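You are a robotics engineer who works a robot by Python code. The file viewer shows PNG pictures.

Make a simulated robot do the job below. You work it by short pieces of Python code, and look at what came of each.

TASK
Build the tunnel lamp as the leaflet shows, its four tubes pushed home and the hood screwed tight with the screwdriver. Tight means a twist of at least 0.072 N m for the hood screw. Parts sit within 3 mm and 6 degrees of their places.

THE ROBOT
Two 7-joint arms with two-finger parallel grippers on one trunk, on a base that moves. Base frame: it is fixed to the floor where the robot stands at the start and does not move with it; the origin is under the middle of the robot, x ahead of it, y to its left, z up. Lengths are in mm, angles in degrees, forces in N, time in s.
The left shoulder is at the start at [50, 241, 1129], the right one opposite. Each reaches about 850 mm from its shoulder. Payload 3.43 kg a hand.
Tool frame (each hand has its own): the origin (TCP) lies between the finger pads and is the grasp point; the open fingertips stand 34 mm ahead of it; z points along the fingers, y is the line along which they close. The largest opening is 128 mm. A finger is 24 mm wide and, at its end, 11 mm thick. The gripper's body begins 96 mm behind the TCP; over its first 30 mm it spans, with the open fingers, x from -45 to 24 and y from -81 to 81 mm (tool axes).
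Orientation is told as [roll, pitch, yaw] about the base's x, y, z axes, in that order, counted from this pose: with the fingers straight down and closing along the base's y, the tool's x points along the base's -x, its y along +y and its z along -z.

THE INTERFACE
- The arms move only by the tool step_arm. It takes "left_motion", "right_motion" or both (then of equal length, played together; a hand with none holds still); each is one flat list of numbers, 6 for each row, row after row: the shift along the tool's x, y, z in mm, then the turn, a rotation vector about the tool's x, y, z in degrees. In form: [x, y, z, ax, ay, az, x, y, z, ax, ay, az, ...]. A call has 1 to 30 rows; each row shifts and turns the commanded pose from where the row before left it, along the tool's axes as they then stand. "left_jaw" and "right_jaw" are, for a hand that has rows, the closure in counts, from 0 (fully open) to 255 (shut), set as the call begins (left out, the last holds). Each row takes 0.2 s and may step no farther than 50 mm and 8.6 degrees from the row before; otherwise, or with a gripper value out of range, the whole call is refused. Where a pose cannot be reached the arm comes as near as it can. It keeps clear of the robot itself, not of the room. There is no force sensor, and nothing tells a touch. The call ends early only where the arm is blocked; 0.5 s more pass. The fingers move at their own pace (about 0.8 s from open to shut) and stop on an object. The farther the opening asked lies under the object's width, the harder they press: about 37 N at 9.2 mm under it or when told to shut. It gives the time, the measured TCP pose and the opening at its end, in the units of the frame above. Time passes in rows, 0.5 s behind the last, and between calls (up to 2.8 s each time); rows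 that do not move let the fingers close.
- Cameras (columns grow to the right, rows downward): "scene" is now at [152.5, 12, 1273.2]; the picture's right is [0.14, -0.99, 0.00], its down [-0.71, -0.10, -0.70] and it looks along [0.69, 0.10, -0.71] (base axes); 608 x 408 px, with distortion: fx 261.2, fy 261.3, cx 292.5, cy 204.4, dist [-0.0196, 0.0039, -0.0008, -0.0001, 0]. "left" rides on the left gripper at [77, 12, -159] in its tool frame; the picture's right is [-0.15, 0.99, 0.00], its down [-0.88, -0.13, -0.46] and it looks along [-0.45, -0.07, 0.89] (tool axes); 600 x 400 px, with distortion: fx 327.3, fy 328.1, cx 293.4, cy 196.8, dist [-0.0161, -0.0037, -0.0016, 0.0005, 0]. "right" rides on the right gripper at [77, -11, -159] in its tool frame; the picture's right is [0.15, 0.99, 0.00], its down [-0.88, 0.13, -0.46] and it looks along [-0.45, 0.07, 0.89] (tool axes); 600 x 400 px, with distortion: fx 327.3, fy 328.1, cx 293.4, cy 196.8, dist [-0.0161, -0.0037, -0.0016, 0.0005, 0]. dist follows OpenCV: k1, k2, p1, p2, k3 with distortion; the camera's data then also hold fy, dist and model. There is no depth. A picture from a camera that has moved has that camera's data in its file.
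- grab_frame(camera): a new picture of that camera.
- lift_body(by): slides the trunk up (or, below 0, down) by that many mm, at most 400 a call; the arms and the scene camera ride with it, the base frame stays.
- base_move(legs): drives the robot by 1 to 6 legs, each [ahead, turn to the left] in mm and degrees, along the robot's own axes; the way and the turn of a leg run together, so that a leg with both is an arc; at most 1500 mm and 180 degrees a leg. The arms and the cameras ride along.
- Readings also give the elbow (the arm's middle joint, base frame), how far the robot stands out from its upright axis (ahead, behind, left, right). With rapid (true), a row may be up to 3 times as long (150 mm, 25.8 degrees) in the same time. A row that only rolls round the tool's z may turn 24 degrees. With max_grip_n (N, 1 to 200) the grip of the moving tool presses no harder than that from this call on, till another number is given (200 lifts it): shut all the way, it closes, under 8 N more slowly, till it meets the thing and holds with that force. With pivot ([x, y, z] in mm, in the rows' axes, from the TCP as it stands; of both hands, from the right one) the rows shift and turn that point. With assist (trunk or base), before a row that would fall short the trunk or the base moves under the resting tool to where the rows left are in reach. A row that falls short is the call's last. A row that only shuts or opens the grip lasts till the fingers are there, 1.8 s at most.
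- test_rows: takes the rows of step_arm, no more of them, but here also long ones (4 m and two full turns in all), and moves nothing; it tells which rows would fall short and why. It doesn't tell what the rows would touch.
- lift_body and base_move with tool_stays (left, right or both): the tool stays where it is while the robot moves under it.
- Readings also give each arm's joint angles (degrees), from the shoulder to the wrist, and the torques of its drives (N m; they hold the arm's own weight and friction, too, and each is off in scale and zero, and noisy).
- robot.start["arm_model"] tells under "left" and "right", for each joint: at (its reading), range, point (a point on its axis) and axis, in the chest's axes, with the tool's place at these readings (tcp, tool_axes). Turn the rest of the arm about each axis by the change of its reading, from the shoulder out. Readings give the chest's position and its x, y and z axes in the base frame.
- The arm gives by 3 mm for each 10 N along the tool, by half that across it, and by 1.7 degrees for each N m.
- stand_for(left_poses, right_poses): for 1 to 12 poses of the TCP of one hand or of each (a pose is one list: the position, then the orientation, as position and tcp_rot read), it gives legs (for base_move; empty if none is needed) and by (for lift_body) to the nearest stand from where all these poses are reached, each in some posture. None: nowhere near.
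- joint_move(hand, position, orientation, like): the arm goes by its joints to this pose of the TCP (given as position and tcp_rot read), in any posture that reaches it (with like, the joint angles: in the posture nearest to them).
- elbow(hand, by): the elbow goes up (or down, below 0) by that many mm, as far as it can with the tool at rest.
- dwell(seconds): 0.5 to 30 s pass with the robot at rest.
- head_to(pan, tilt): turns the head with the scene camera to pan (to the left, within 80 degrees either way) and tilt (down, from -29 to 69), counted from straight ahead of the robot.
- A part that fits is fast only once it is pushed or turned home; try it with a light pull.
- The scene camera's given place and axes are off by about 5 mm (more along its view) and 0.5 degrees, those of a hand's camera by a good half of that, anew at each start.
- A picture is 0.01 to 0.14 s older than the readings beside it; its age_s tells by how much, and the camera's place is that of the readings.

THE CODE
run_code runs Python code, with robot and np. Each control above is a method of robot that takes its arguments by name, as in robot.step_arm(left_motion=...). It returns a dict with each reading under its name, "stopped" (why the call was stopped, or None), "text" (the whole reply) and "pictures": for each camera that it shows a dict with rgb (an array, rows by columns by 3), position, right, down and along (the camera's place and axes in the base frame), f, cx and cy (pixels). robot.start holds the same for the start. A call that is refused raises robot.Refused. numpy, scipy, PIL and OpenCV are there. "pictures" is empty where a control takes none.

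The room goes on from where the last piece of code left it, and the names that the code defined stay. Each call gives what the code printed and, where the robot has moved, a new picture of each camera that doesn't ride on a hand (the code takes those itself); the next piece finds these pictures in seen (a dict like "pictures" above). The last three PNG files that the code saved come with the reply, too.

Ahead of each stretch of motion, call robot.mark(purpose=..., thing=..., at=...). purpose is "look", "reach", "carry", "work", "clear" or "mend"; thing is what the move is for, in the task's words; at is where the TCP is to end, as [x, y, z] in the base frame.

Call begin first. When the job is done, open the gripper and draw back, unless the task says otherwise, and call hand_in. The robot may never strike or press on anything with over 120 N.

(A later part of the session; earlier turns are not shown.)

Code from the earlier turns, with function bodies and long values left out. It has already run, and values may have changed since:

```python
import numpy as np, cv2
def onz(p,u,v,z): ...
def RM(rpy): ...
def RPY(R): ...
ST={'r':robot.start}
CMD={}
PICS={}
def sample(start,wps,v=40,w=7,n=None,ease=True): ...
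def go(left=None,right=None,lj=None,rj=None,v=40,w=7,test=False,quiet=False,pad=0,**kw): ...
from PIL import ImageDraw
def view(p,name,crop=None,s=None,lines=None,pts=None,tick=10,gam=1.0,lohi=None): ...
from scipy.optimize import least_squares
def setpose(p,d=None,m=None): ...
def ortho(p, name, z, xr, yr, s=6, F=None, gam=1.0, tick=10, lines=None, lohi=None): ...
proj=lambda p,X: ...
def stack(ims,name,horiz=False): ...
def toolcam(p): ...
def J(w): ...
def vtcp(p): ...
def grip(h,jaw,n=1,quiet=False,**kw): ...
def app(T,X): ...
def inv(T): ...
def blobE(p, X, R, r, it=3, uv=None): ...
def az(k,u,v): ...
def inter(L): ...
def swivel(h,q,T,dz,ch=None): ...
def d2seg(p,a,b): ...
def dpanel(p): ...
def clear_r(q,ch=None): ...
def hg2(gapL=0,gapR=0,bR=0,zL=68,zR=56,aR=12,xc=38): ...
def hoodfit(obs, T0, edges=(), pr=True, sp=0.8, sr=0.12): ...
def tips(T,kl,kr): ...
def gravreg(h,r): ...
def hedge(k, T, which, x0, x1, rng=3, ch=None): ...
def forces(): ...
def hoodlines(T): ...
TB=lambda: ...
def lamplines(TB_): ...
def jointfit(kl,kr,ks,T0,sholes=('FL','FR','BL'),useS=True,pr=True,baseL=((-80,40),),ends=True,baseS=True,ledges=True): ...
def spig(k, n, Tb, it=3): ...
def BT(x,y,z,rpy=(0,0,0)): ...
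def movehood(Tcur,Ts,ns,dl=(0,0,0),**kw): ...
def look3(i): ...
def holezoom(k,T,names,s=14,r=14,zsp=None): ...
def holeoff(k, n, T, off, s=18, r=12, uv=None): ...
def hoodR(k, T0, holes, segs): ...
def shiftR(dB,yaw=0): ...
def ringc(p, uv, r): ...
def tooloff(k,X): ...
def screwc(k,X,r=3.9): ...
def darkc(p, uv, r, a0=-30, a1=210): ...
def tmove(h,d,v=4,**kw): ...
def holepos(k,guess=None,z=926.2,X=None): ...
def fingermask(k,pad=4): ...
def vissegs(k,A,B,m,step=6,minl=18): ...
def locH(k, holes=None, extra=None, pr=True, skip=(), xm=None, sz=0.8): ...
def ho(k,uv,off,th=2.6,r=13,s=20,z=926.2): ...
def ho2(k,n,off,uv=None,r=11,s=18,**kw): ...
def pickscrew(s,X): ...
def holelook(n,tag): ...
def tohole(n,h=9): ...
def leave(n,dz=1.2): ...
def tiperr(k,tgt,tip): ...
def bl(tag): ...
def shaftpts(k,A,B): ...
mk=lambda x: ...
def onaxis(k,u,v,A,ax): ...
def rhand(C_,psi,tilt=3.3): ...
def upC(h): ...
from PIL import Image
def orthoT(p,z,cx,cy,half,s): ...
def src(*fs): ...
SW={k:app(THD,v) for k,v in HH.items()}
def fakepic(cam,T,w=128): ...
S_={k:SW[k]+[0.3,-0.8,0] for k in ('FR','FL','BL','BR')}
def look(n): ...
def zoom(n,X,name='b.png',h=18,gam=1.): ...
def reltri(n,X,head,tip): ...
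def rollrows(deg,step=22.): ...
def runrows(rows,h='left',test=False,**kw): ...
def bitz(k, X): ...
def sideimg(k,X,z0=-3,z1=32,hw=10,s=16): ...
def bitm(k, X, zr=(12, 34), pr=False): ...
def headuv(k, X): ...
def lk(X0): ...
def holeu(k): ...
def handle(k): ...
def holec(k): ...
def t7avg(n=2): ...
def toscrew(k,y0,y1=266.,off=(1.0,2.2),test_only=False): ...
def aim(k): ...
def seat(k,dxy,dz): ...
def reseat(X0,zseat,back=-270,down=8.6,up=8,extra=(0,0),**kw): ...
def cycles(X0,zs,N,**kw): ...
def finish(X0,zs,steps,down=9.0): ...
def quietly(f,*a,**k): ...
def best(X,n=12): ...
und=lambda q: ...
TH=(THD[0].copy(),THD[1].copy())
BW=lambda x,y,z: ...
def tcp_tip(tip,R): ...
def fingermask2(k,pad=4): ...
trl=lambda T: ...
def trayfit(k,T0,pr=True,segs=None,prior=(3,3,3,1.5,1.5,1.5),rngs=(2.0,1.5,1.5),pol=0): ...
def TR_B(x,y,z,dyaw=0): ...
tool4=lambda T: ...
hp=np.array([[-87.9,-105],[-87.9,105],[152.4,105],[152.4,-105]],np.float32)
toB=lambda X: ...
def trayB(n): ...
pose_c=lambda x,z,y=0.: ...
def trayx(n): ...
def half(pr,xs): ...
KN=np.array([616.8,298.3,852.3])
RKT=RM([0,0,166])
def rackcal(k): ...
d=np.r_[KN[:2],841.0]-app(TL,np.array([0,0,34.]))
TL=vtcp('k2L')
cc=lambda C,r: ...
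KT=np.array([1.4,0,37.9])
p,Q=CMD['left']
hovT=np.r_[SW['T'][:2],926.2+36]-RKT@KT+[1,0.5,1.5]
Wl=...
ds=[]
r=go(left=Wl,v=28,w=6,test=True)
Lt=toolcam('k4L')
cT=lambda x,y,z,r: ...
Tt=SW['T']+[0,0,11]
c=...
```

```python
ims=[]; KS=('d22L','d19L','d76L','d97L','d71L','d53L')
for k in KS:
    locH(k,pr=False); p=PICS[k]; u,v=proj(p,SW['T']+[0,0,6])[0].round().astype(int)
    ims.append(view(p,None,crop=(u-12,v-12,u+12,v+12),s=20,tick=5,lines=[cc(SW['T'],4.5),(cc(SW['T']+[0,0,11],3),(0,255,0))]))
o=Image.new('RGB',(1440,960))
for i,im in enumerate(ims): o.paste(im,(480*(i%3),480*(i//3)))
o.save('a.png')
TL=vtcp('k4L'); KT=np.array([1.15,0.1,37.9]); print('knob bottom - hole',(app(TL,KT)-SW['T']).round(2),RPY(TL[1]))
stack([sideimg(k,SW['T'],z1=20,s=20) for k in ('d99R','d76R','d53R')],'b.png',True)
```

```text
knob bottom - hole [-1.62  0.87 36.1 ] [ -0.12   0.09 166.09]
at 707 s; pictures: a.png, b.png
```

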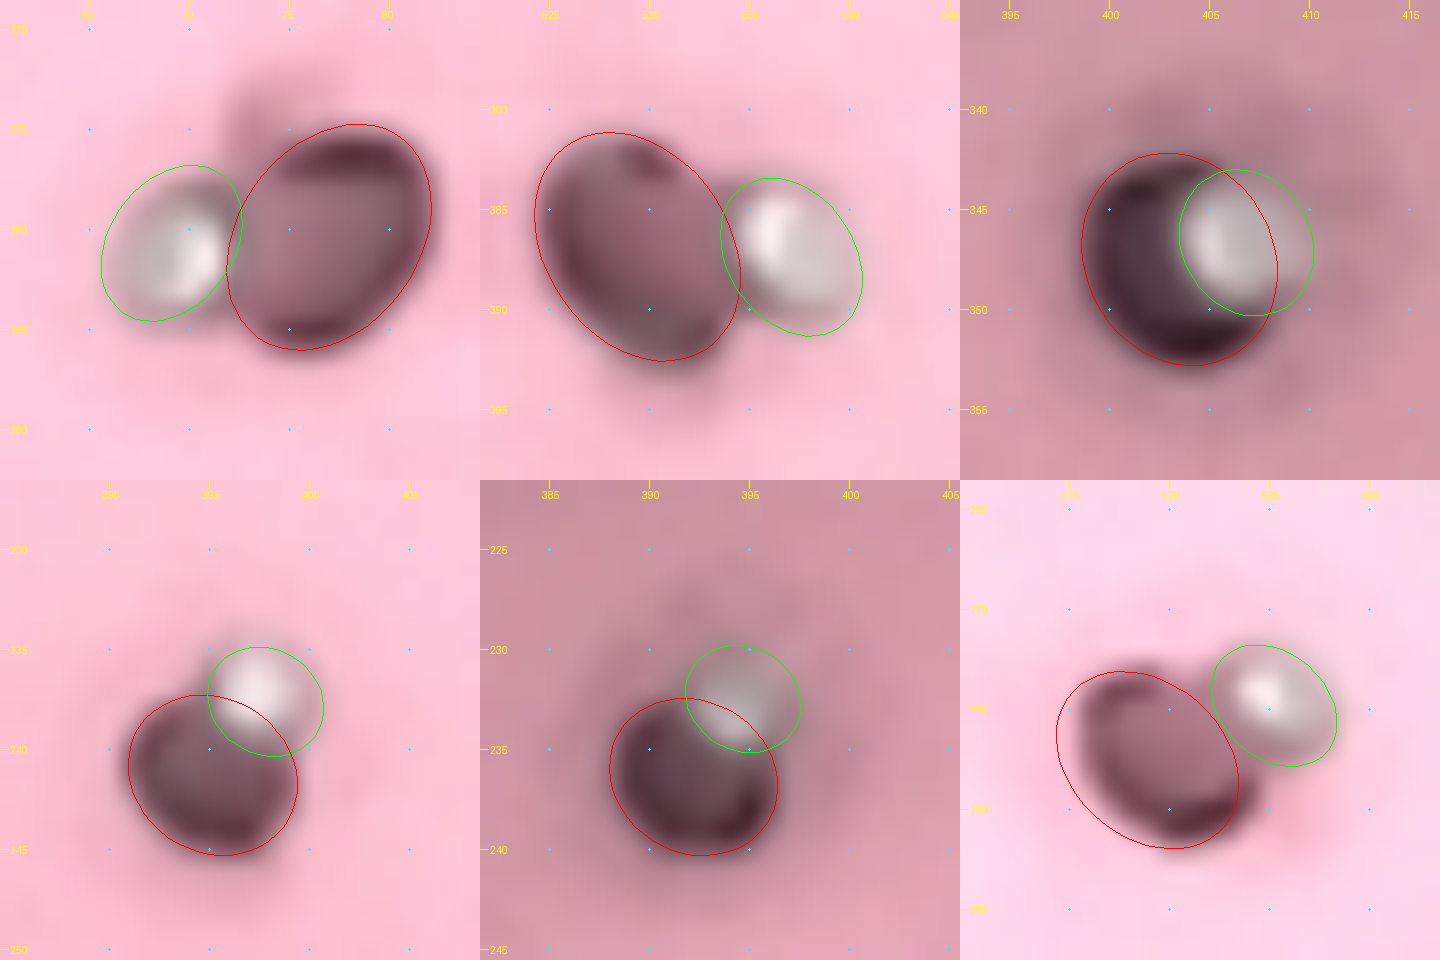

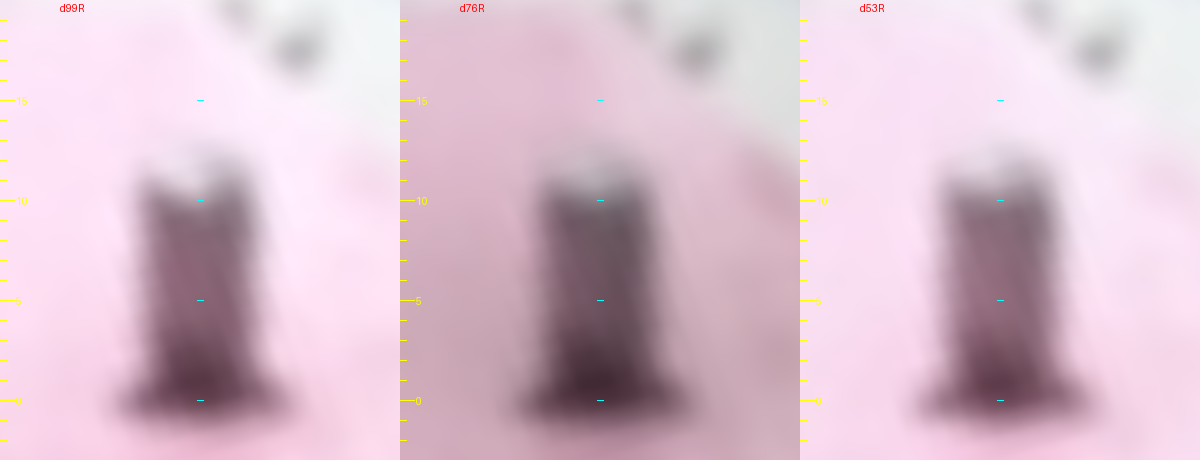

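```python
def kn(n):
    look(n); locH(n+'L'); TL=vtcp(n+'L'); e=app(TL,KT)-SW['T']; print('knob bottom - hole',e.round(2),RPY(TL[1]),'F',forces()[0].round(1))
    stack([view(toolcam(n+'L'),None,crop=(270,200,337,272),s=11,gam=.9,lines=[cT(1.15,0.1,23.4,12.7),cT(1.15,0.1,37.9,12.7)]),view(n+'S',None,crop=(230,160,275,200),s=19)],'a.png',True); return e
p,Q=CMD['left']
go(left=[(p+[1.5,-0.8,-10],Q,6),(p+[1.5,-0.8,-22],Q,5)])
e=kn('k5')
```

```text
left pos [766.9  36.7 978.7] rot [ -0.1   0.3 165.8] w 25.0 | meas-cmd [-1.26 -0.46 -0.9 ] [ 0.02 -0.32 -0.2 ] 
   q [98.9, 20.5, -103.6, 56.4, -77.4, 85.9, 19.1] tau [14.07, 0.92, 5.27, -1.36, -0.09, -0.04, 0.1]
t 708.7 stopped None chest [169.0, -153.2, 1188.9]
locH [-1.24, 2.77, -0.63, 0.04, 0.02, 0.46] holes [] [('L', 42, 0.0, 0.11), ('R', 45, 0.03, 0.1), ('B', 103, -0.06, 0.32)]
knob bottom - hole [ 1.22  0.72 13.74] [ -0.08   0.16 166.31] F [-0.2 -0.1  0.8]
at 709 s; pictures: scene, a.png
```

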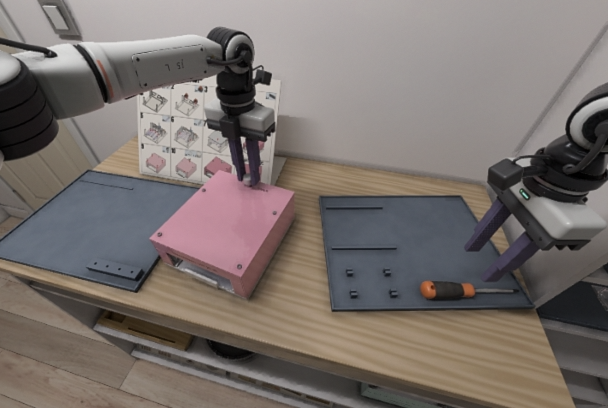

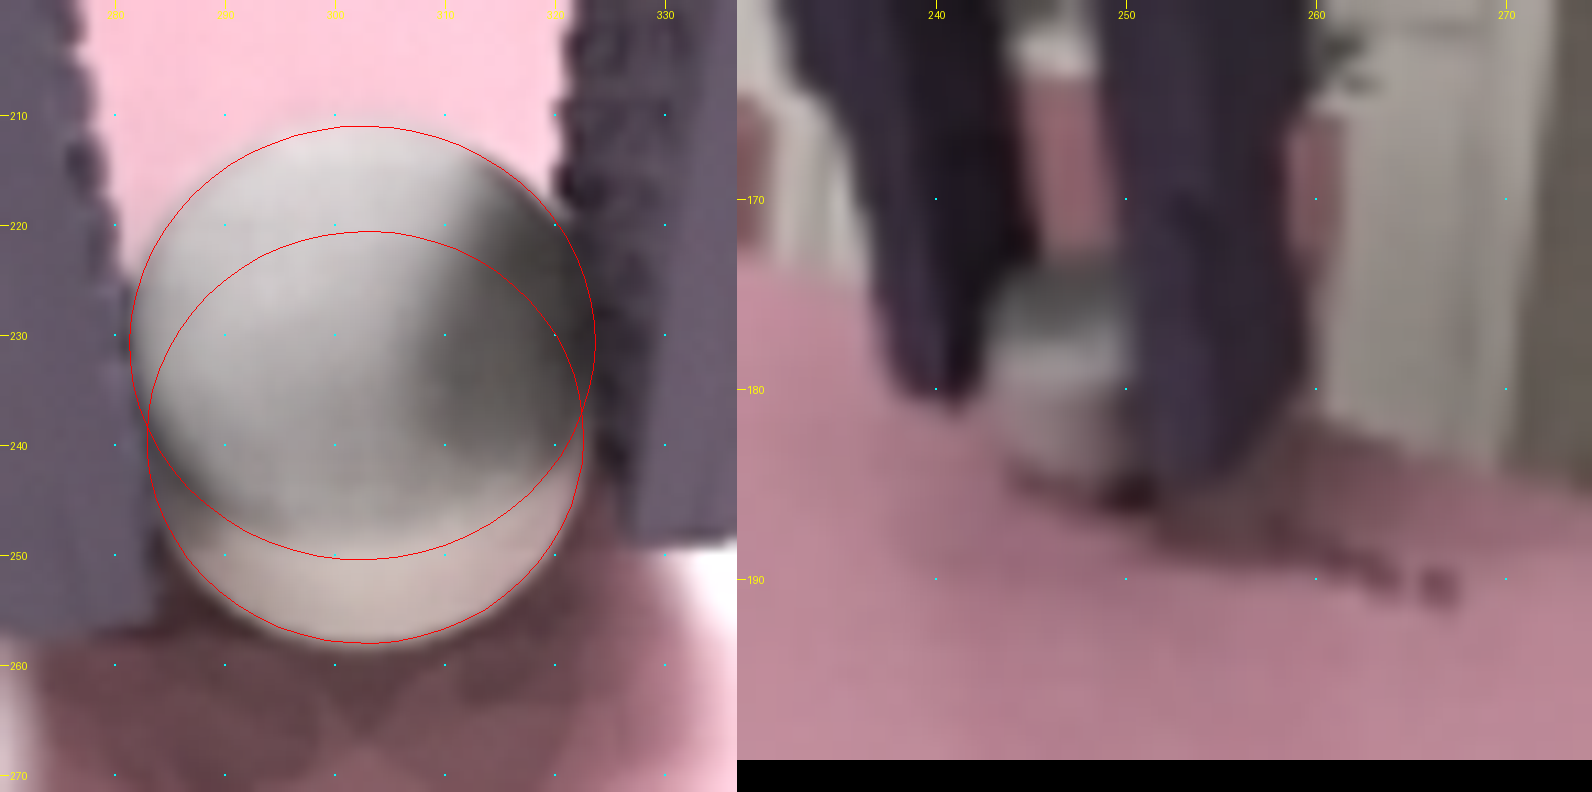

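```python
def heads(k):
    p=PICS[k]; out=[]
    for s in ('BL','BR'):
        X=S_[s]+[0,0,4.0]; c,ax=screwc(k,X,r=4.0); out.append(onz(p,c[0],c[1],X[2])-X)
    return np.array(out)[:,:2]
for k in ('k4L','k5L'): print(k,heads(k).round(2).tolist())
ims=[]
for k in ('k4L','k5L'):
    for s in ('BL','BR'):
        u,v=proj(PICS[k],S_[s]+[0,0,3])[0].round().astype(int); ims.append(view(k,None,crop=(u-11,v-11,u+11,v+11),s=18,tick=5,lines=[cc(S_[s]+[0,0,3.8],4.25),cc(S_[s],4.25)]))
stack(ims,'b.png',True); view('k5L','a.png',s=2.4,lines=hoodlines(TH)[:1])
```

```text
k4L [[-0.55, 0.98], [-0.89, 0.7]]
k5L [[0.02, 1.06], [-0.44, 0.62]]
a.png crop (0, 0) scale 2.4
at 709 s; pictures: b.png, a.png
```

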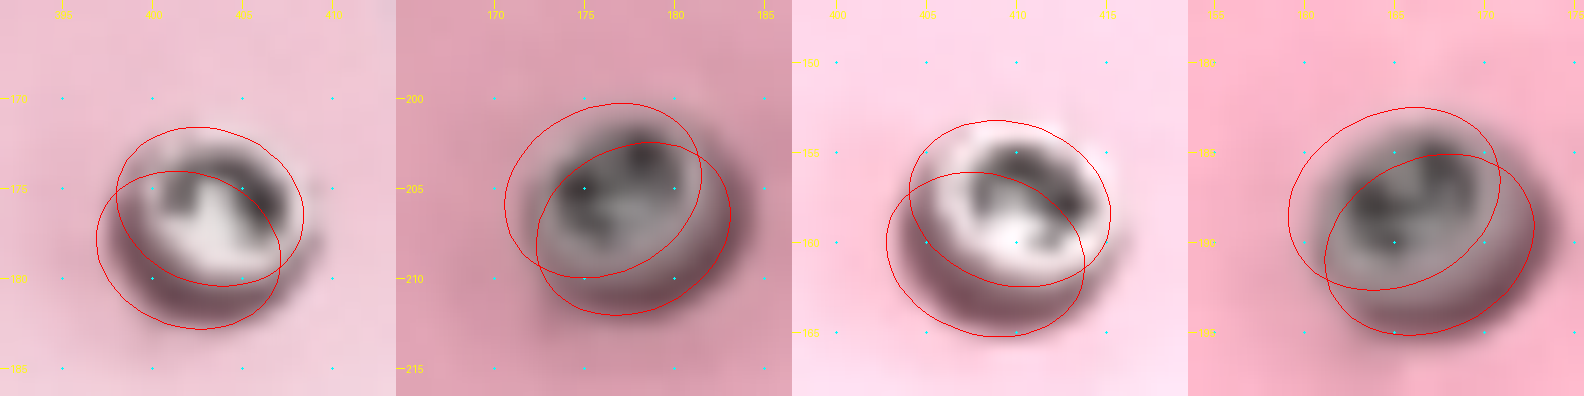

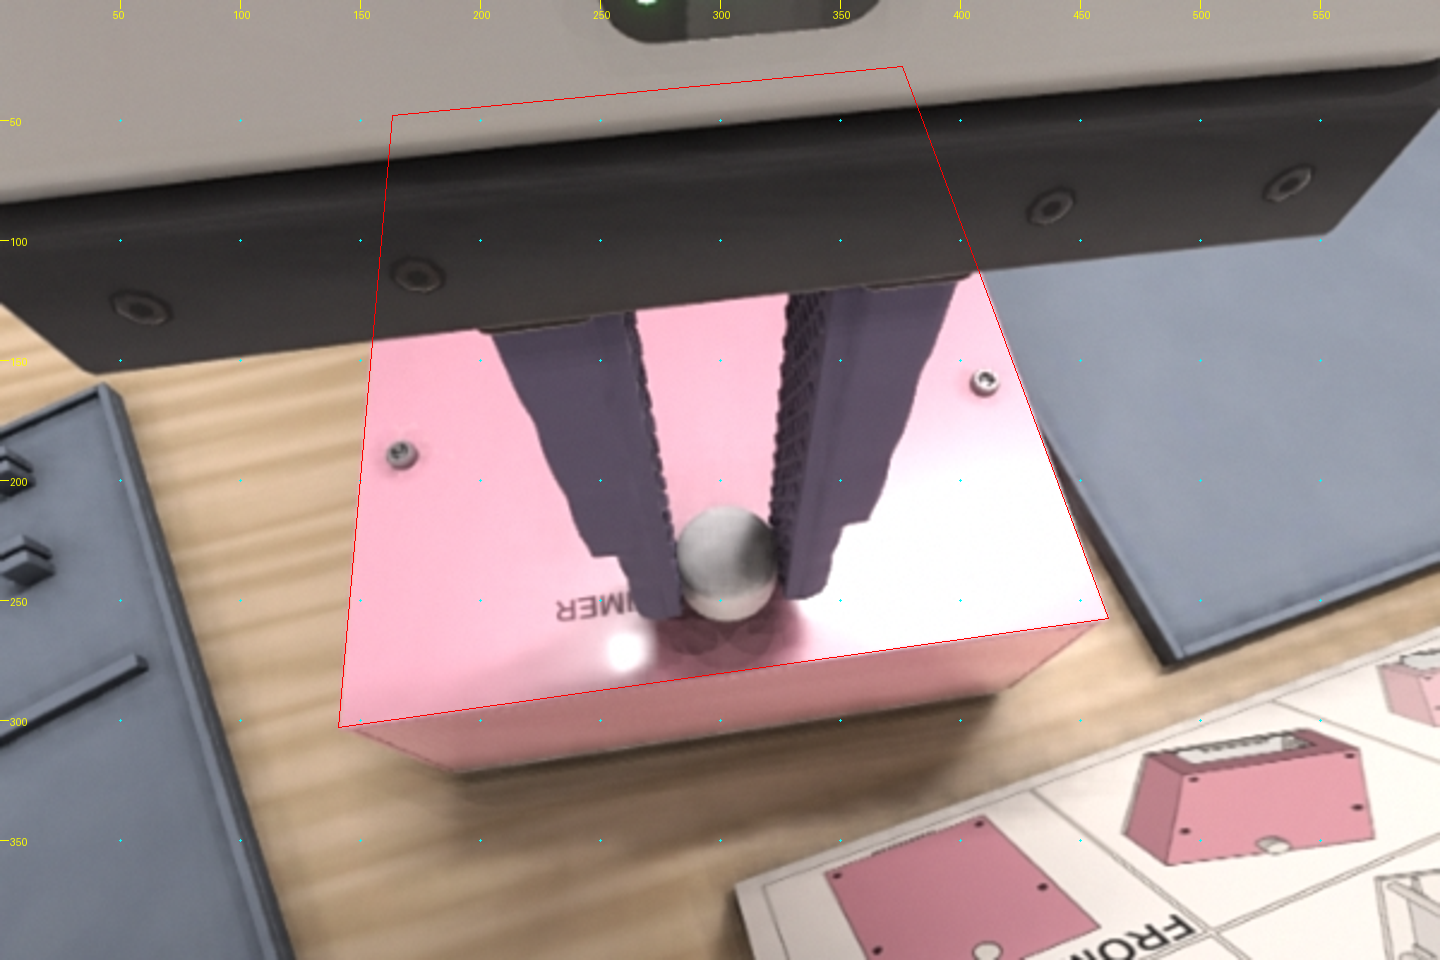

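```python
p,Q=CMD['left']
go(left=[(p+[-1.0,-0.8,-1.0],Q,1.2),(p+[-1.0,-0.8,-6.5],Q,2)])
e=kn('k6'); print(heads('k6L').round(2).tolist())
```

```text
left pos [765.4  34.8 971.1] rot [ -0.2   0.2 165.8] w 25.0 | meas-cmd [-1.76 -1.56 -2.  ] [ 0.15 -0.24 -0.2 ] 
   q [98.3, 20.4, -103.8, 56.8, -77.8, 85.3, 19.6] tau [13.76, -0.42, 5.67, -0.49, 0.21, -0.49, 0.11]
t 710.1 stopped None chest [169.1, -153.0, 1188.8]
locH [-1.51, 0.89, -0.66, 0.03, 0.0, 0.51] holes [] [('L', 41, -0.0, 0.1), ('R', 44, 0.01, 0.11), ('B', 107, -0.08, 0.38)]
knob bottom - hole [ 0.26 -0.55  6.53] [ -0.12   0.03 166.39] F [-1.   1.8  1.9]
[[0.09, 0.85], [-0.31, 0.31]]
at 710 s; pictures: scene, a.png
```

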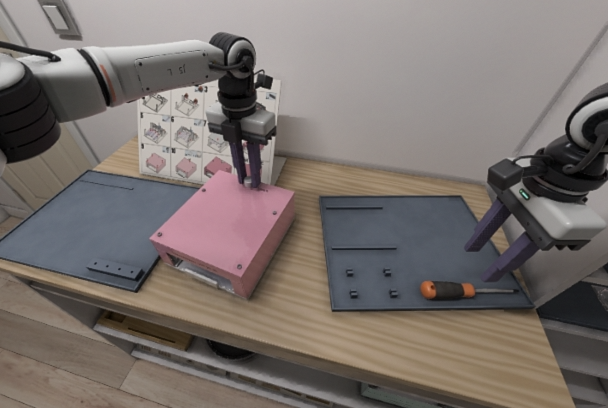

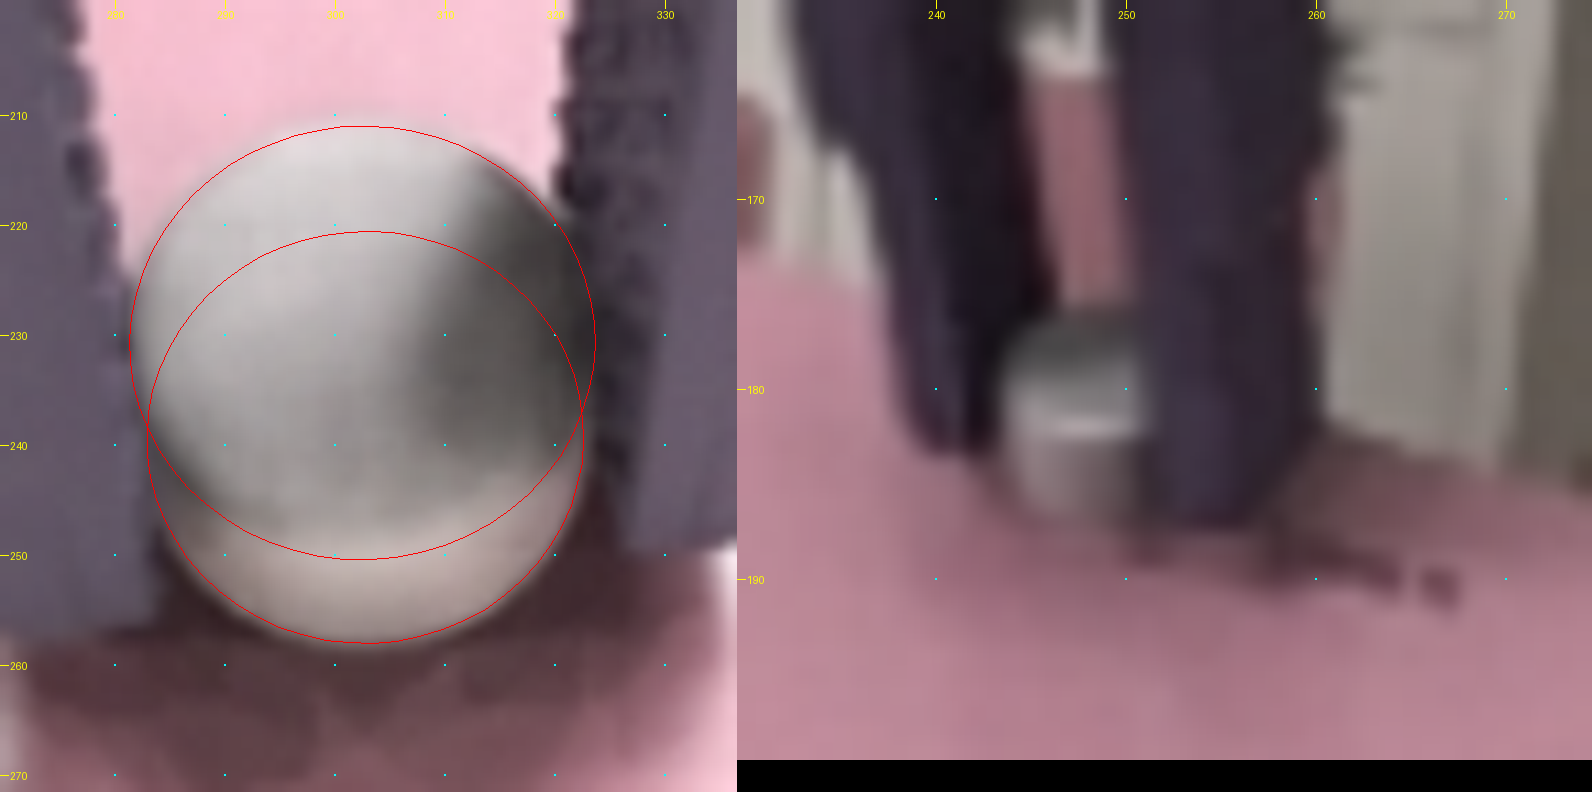

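```python
p,Q=CMD['left']
robot.mark(purpose='work',thing='knob',at=[float(x) for x in p+[0,0,-8]])
go(left=[(p+[-0.3,0.7,-9],Q)],v=2)
e=kn('k7')
```

```text
left pos [765.2  35.5 967.3] rot [ -0.1   0.4 165.8] w 25.0 | meas-cmd [-1.66 -1.56  3.2 ] [-0.   -0.41 -0.2 ] 
   q [97.8, 20.8, -103.8, 57.2, -78.0, 84.5, 19.6] tau [10.58, 0.69, 3.79, -0.98, -0.09, -0.18, 0.04]
t 711.6 stopped None chest [168.4, -153.4, 1189.0]
locH [0.73, 0.06, -0.75, 0.01, -0.0, 0.47] holes [] [('L', 42, 0.0, 0.08), ('R', 44, 0.01, 0.12), ('B', 109, -0.03, 0.25)]
knob bottom - hole [ 0.2  -0.64  1.86] [ -0.09   0.32 166.25] F [-0.9  0.3  7.3]
at 712 s; pictures: scene, a.png
```

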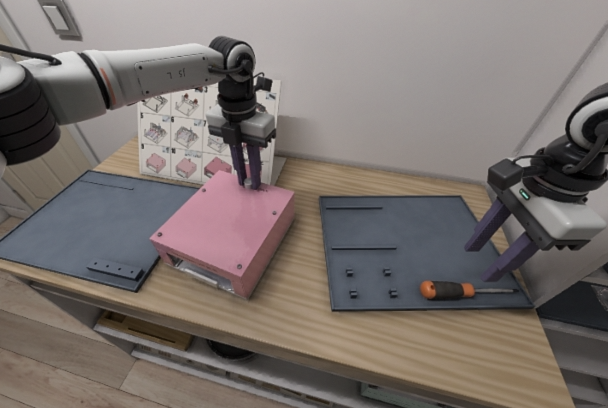

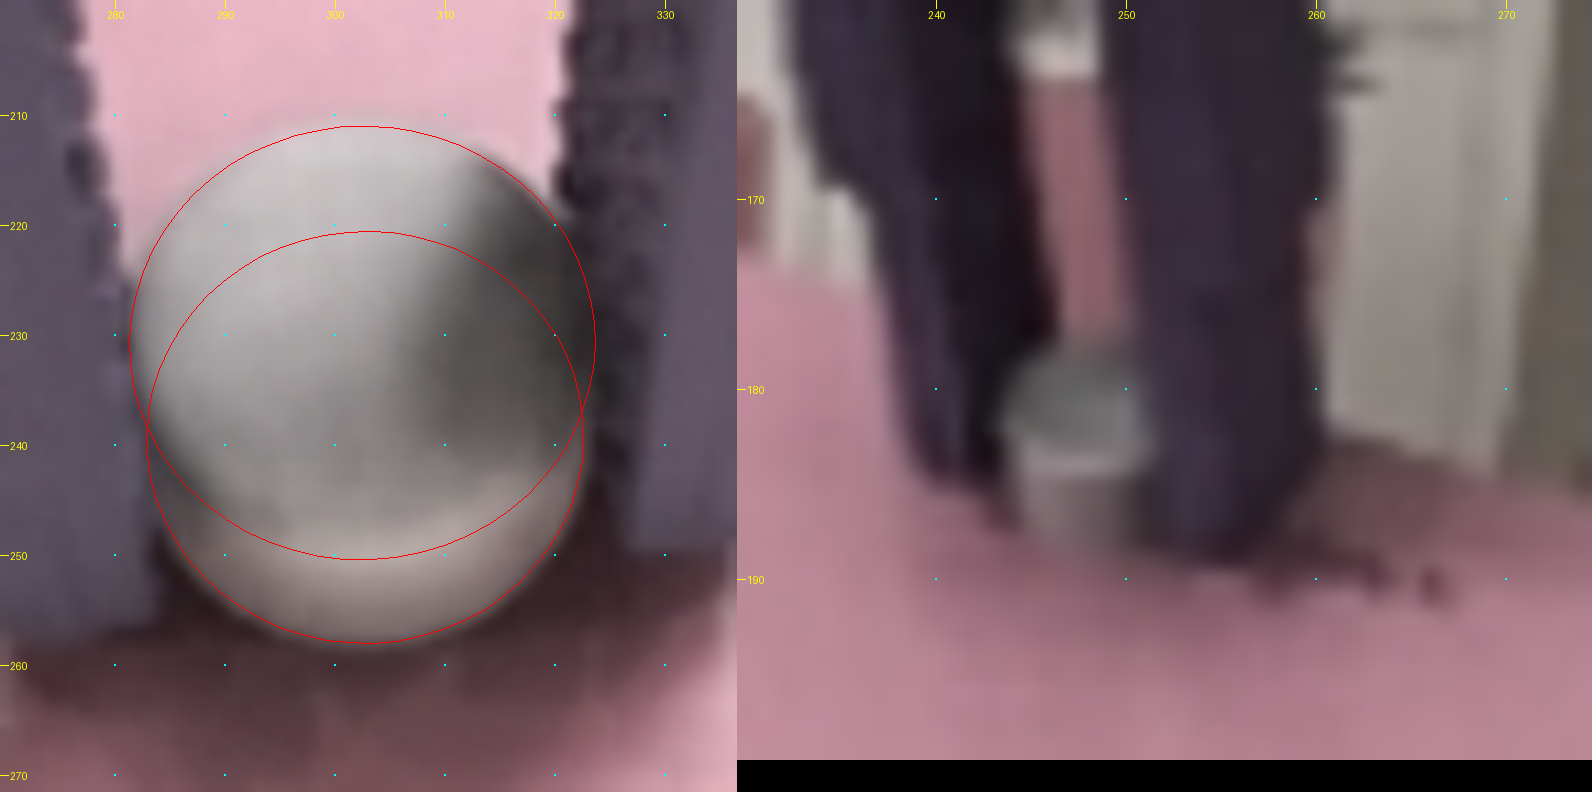

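```python
p,Q=CMD['left']
go(left=[(p+[0,0,-6.5],Q)],v=2)
e=kn('k8')
```

```text
left pos [766.2  36.1 966. ] rot [ -0.4   0.6 166. ] w 25.0 | meas-cmd [-0.66 -0.96  8.4 ] [ 0.24 -0.68  0.  ] 
   q [97.7, 20.8, -103.9, 57.4, -78.3, 84.3, 20.0] tau [7.54, -0.72, 2.09, 0.48, 0.35, -0.41, 0.08]
t 712.7 stopped None chest [166.7, -154.2, 1190.0]
locH [-0.77, 1.12, -0.05, 0.02, 0.01, 0.36] holes [] [('L', 42, -0.0, 0.09), ('R', 45, -0.01, 0.12), ('B', 109, -0.0, 0.29)]
knob bottom - hole [ 0.08 -0.36  0.78] [ -0.36   0.57 166.35] F [-1.   2.1 14. ]
at 713 s; pictures: scene, a.png
```

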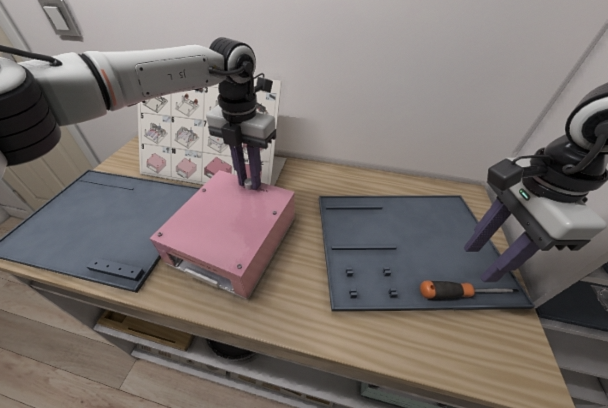

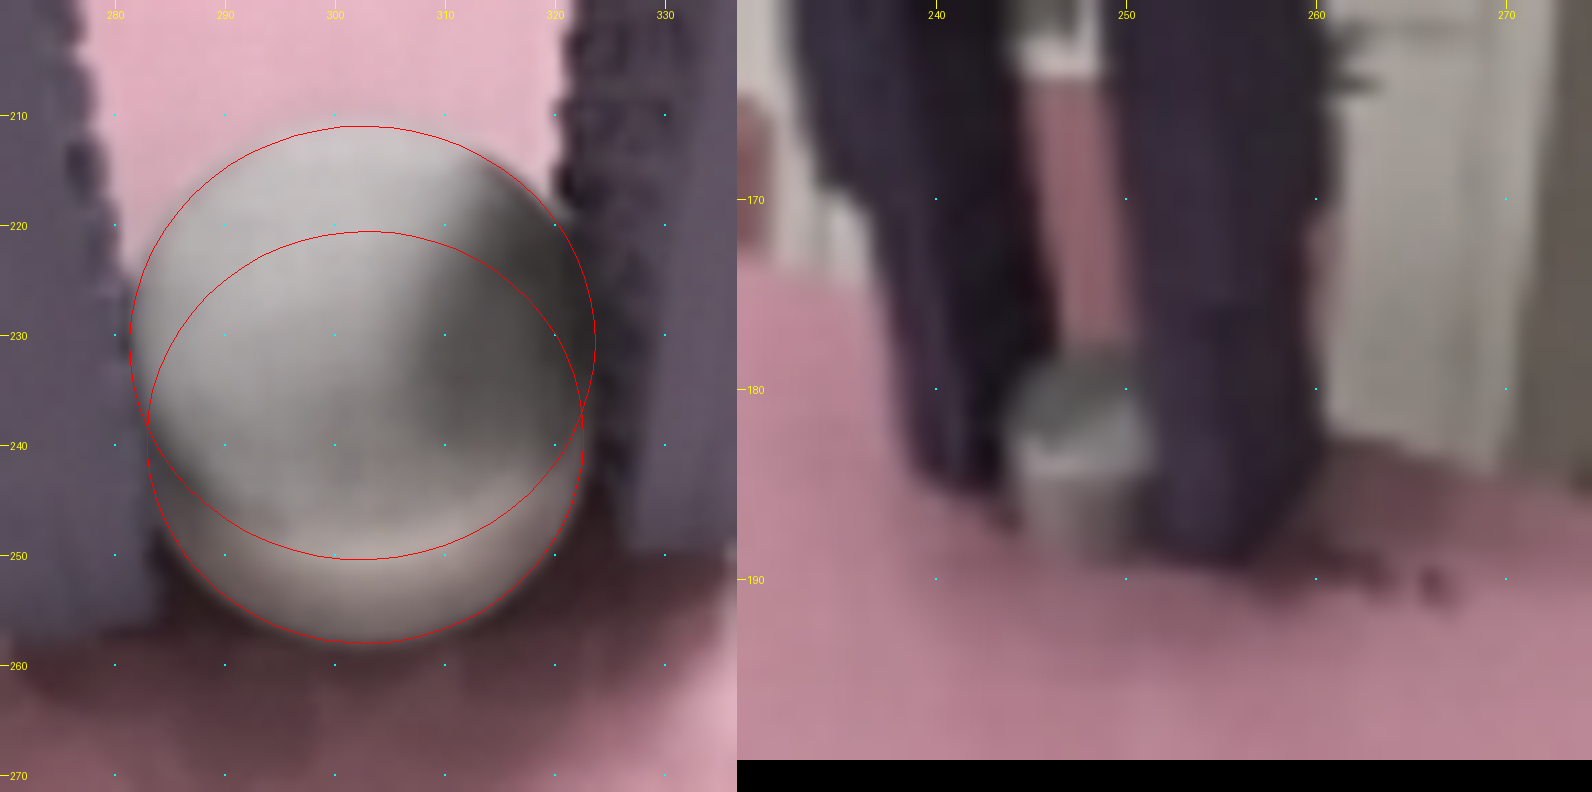

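```python
p,Q=CMD['left']
go(left=[(p+[0,0.5,-4.0],Q)],v=2)
e=kn('k9')
```

```text
left pos [766.8  36.8 964.8] rot [ -0.3   0.6 166. ] w 25.0 | meas-cmd [-0.06 -0.76 11.2 ] [ 0.15 -0.65  0.  ] 
   q [97.6, 20.6, -103.8, 56.9, -78.3, 84.2, 19.6] tau [4.46, -1.38, 0.95, 0.13, 0.09, -1.04, -0.03]
t 713.6 stopped None chest [165.9, -153.4, 1189.2]
locH [-0.64, 1.21, -0.85, 0.02, 0.01, 0.47] holes [] [('L', 42, -0.0, 0.09), ('R', 45, 0.01, 0.1), ('B', 109, -0.02, 0.3)]
knob bottom - hole [ 0.52 -0.38  0.62] [ -0.31   0.6  166.39] F [-4.   2.8 20.4]
at 714 s; pictures: scene, a.png
```

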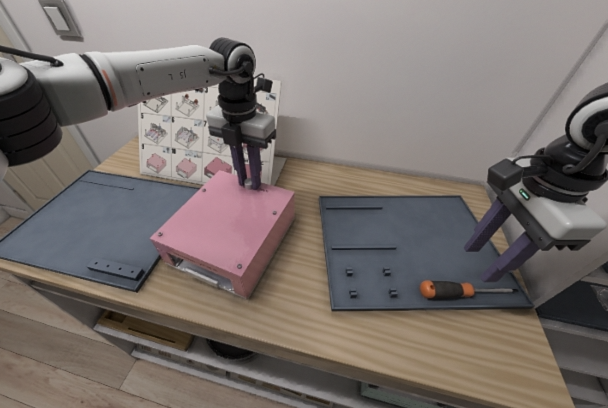

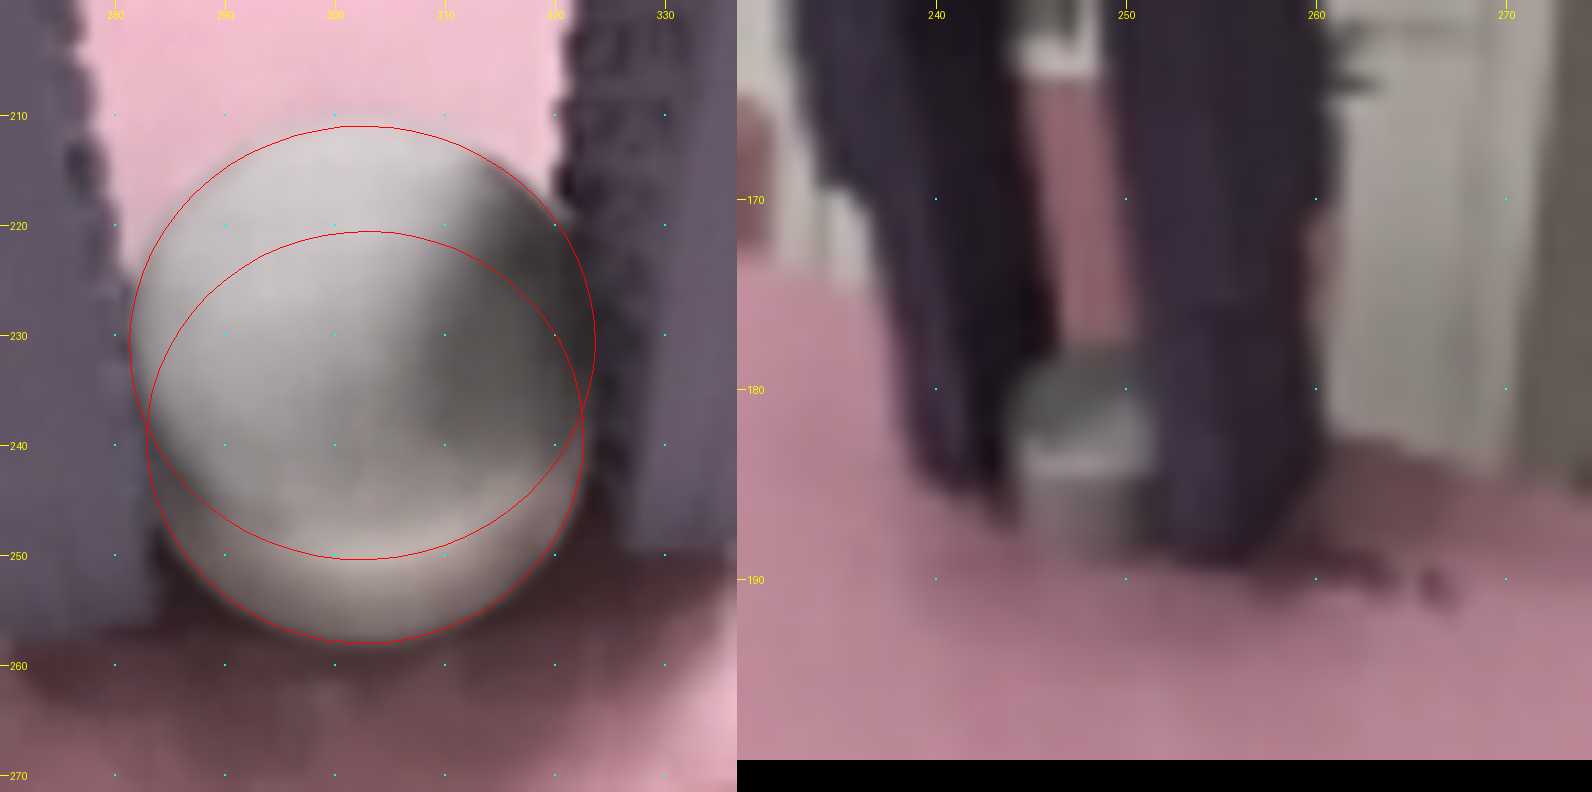

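```python
p,Q=CMD['left']; print(p)
go(left=[(np.r_[p[:2],966.5],Q,5),(np.r_[p[:2],970.3],Q,2)])
e=kn('k10')
```

```text
[766.86  37.56 953.6 ]
left pos [766.7  37.4 965.2] rot [ -0.1   0.2 166. ] w 25.0 | meas-cmd [-0.16 -0.16 -5.1 ] [ 0.05 -0.22  0.  ] 
   q [97.8, 20.7, -103.7, 57.0, -78.1, 84.7, 19.6] tau [17.09, -0.4, 7.39, -2.05, 0.04, 0.02, -0.02]
t 714.9 stopped None chest [168.6, -154.3, 1188.9]
locH [-1.85, 0.19, -1.83, 0.0, -0.02, 0.41] holes [] [('L', 42, -0.0, 0.08), ('R', 44, 0.02, 0.11), ('B', 109, -0.03, 0.35)]
knob bottom - hole [ 0.94 -0.36  0.7 ] [ -0.2    0.12 166.28] F [ 0.6  0.3 -5.7]
at 715 s; pictures: scene, a.png
```

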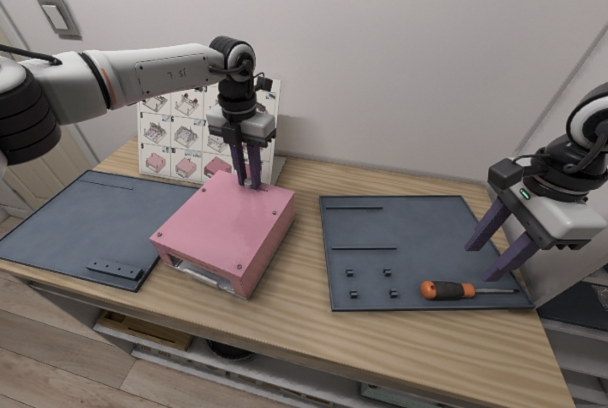

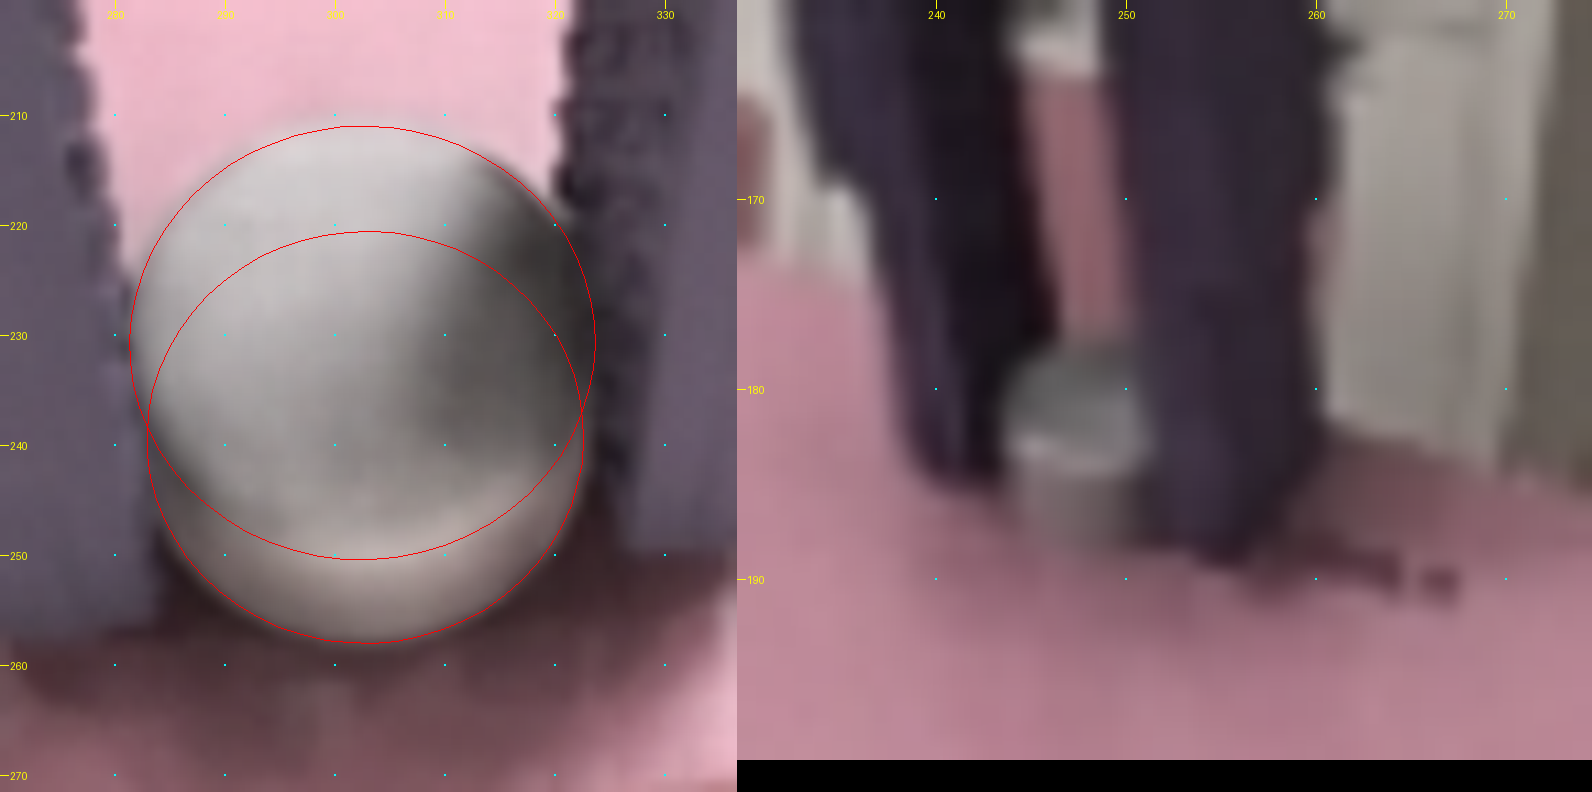

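```python
p,Q=CMD['left']
robot.mark(purpose='clear',thing='knob',at=[640,130,1090])
go(left=[(np.r_[p[:2],966.0],Q)],v=2.5,quiet=True); print(forces().round(1))
grip('left',J(70))
p,Q=CMD['left']
Wl=[(p+[0,0,30],Q,12),(p+[-40,30,90],Q),(np.array([640,130,1090.]),Q)]
r=go(left=Wl,v=28,w=6,test=True)
if 'every row' in r['text']: go(left=Wl,v=28,w=6,lj=0)
look('f1'); locH('f1L')
view('f1L','a.png',s=2.4); view('f1S','b.png',crop=(130,150,320,320),s=6.5,gam=.85)
```

```text
[[ 0.  -0.6  3.6]
 [ 0.1  0.3  0.2]]
left width 70.1 None t 717.0
11 every row is in reach
left pos [ 639.5  127.4 1090.4] rot [ -0.2   0.2 165.8] w 128.0 | meas-cmd [-0.5 -2.6  0.4] [ 0.15 -0.24 -0.2 ] 
   q [114.7, 49.2, -100.3, 93.4, -73.8, 97.5, 28.4] tau [10.62, -2.25, 6.35, -2.21, 0.04, 0.11, -0.02]
t 719.6 stopped None chest [167.1, -153.4, 1192.0]
locH [-0.19, -0.84, -0.67, 0.01, -0.02, 0.43] holes [] [('L', 46, -0.02, 0.17), ('R', 43, 0.02, 0.11)]
a.png crop (0, 0) scale 2.4
b.png crop (130, 150) scale 6.5
at 720 s; pictures: scene, a.png, b.png
```

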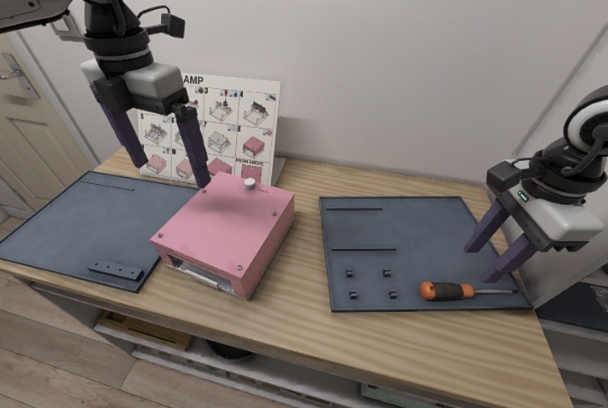

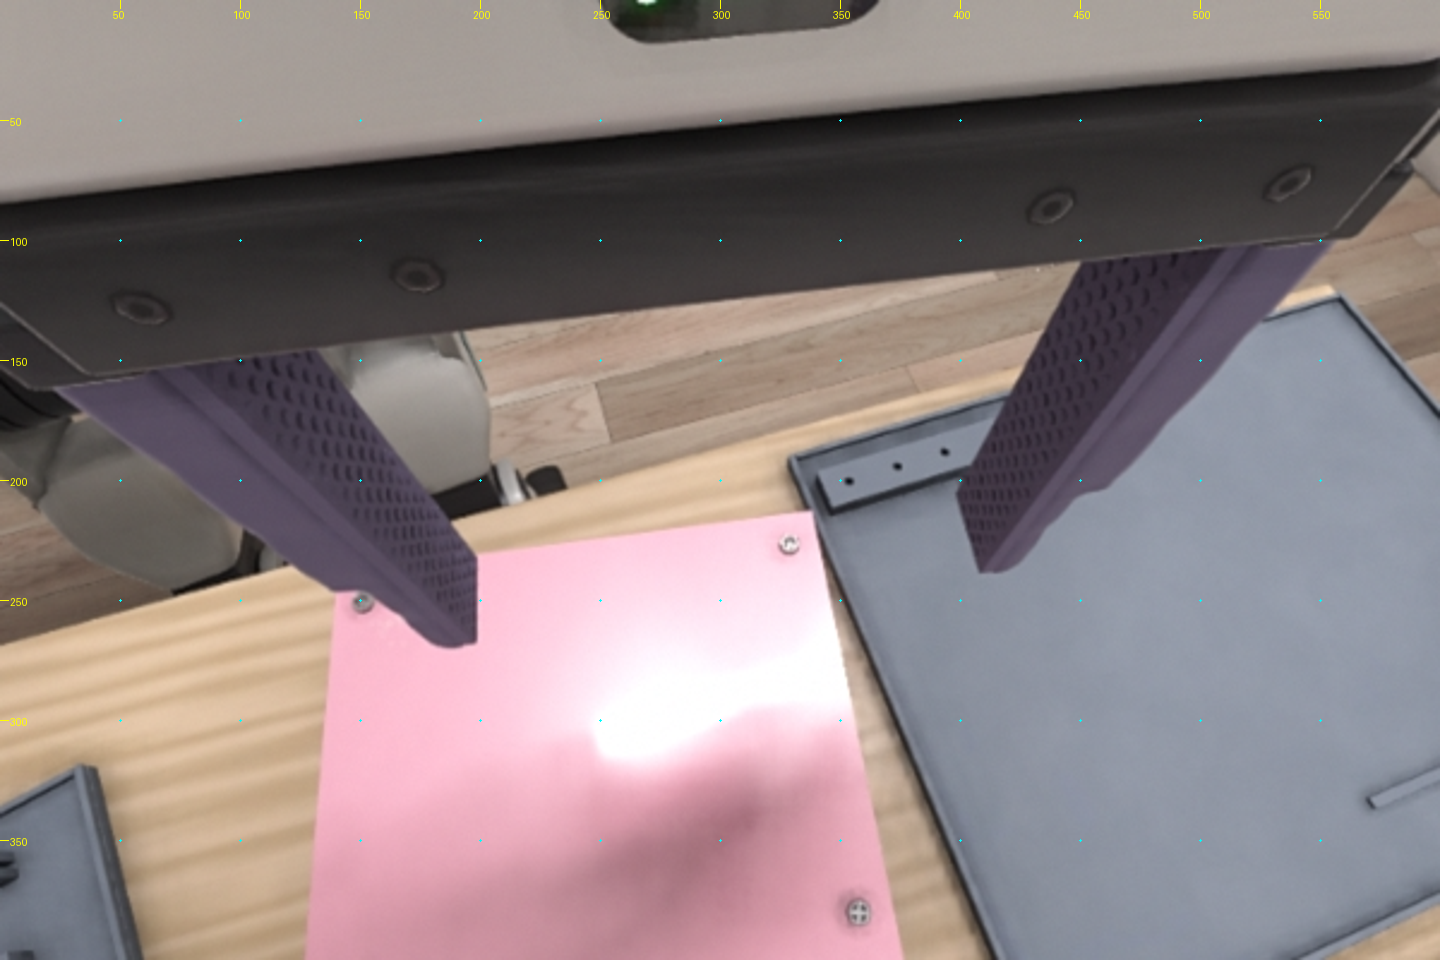

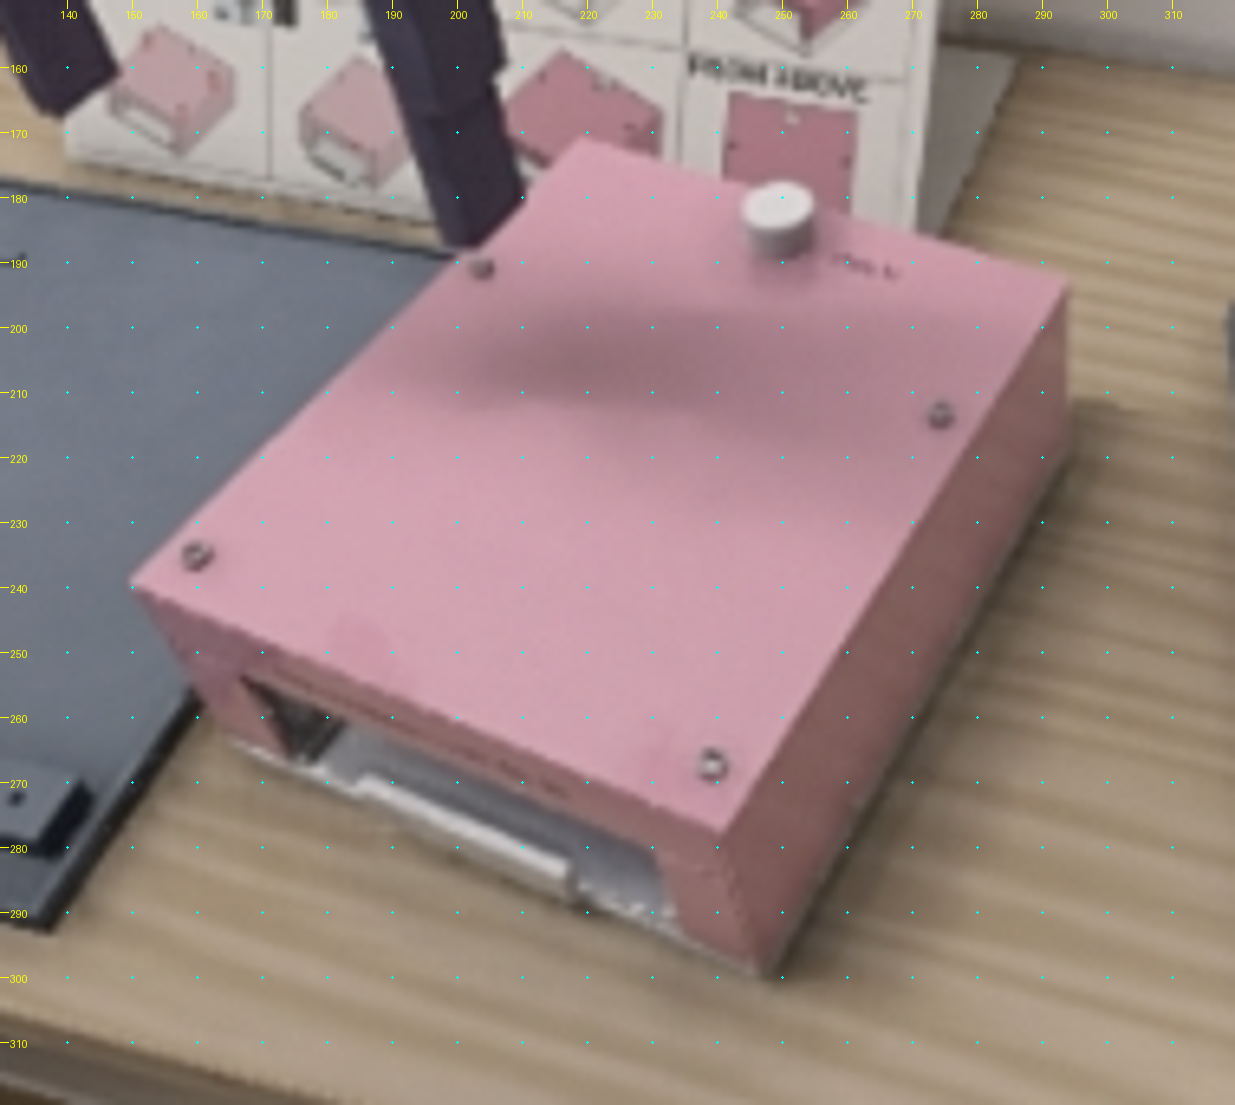

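```python
def cross(k,s,z):
    p=PICS[k]; X=S_[s]+[0,0,z]; c,ax=screwc(k,X,r=4.0); C=onz(p,c[0],c[1],X[2])
    im=ortho(p,None,C[2],(C[0]-6,C[0]+6),(C[1]-6,C[1]+6),s=22,tick=1000); d=ImageDraw.Draw(im); d.text((3,3),k+' '+s,fill=(0,0,255)); return im
look('f2')
sets=[('BL',4.0,('k4L','k5L','k9L','k10L','f1L','f2L')),('BR',4.0,('k4L','k5L','k7L','k9L','k10L','k8L')),('FL',4.0,('f1L','f2L')),('FR',4.0,('f1L','f2L'))]
o=Image.new('RGB',(264*6,264*4))
for j,(s,z,ks_) in enumerate(sets):
    for i,k in enumerate(ks_):
        if k=='f2L': locH(k,pr=False)
        try: o.paste(cross(k,s,z),(264*i,264*j))
        except Exception as ex: print(k,s,ex)
o.save('a.png')
o=Image.new('RGB',(264*6,264*2))
for i,(k,s) in enumerate((('LrelBL','BL'),('d54L','BL'),('LrelBR','BR'),('d77L','BR'),('LrelFR','FR'),('d1L','FR'),('Ls15','FL'),('d29L','FL'))):
    try: locH(k,pr=False); o.paste(cross(k,s,8.0),(264*(i%6),264*(i//6)))
    except Exception as ex: print(k,s,ex)
o.save('b.png')
```

```text
at 720 s; pictures: a.png, b.png
```

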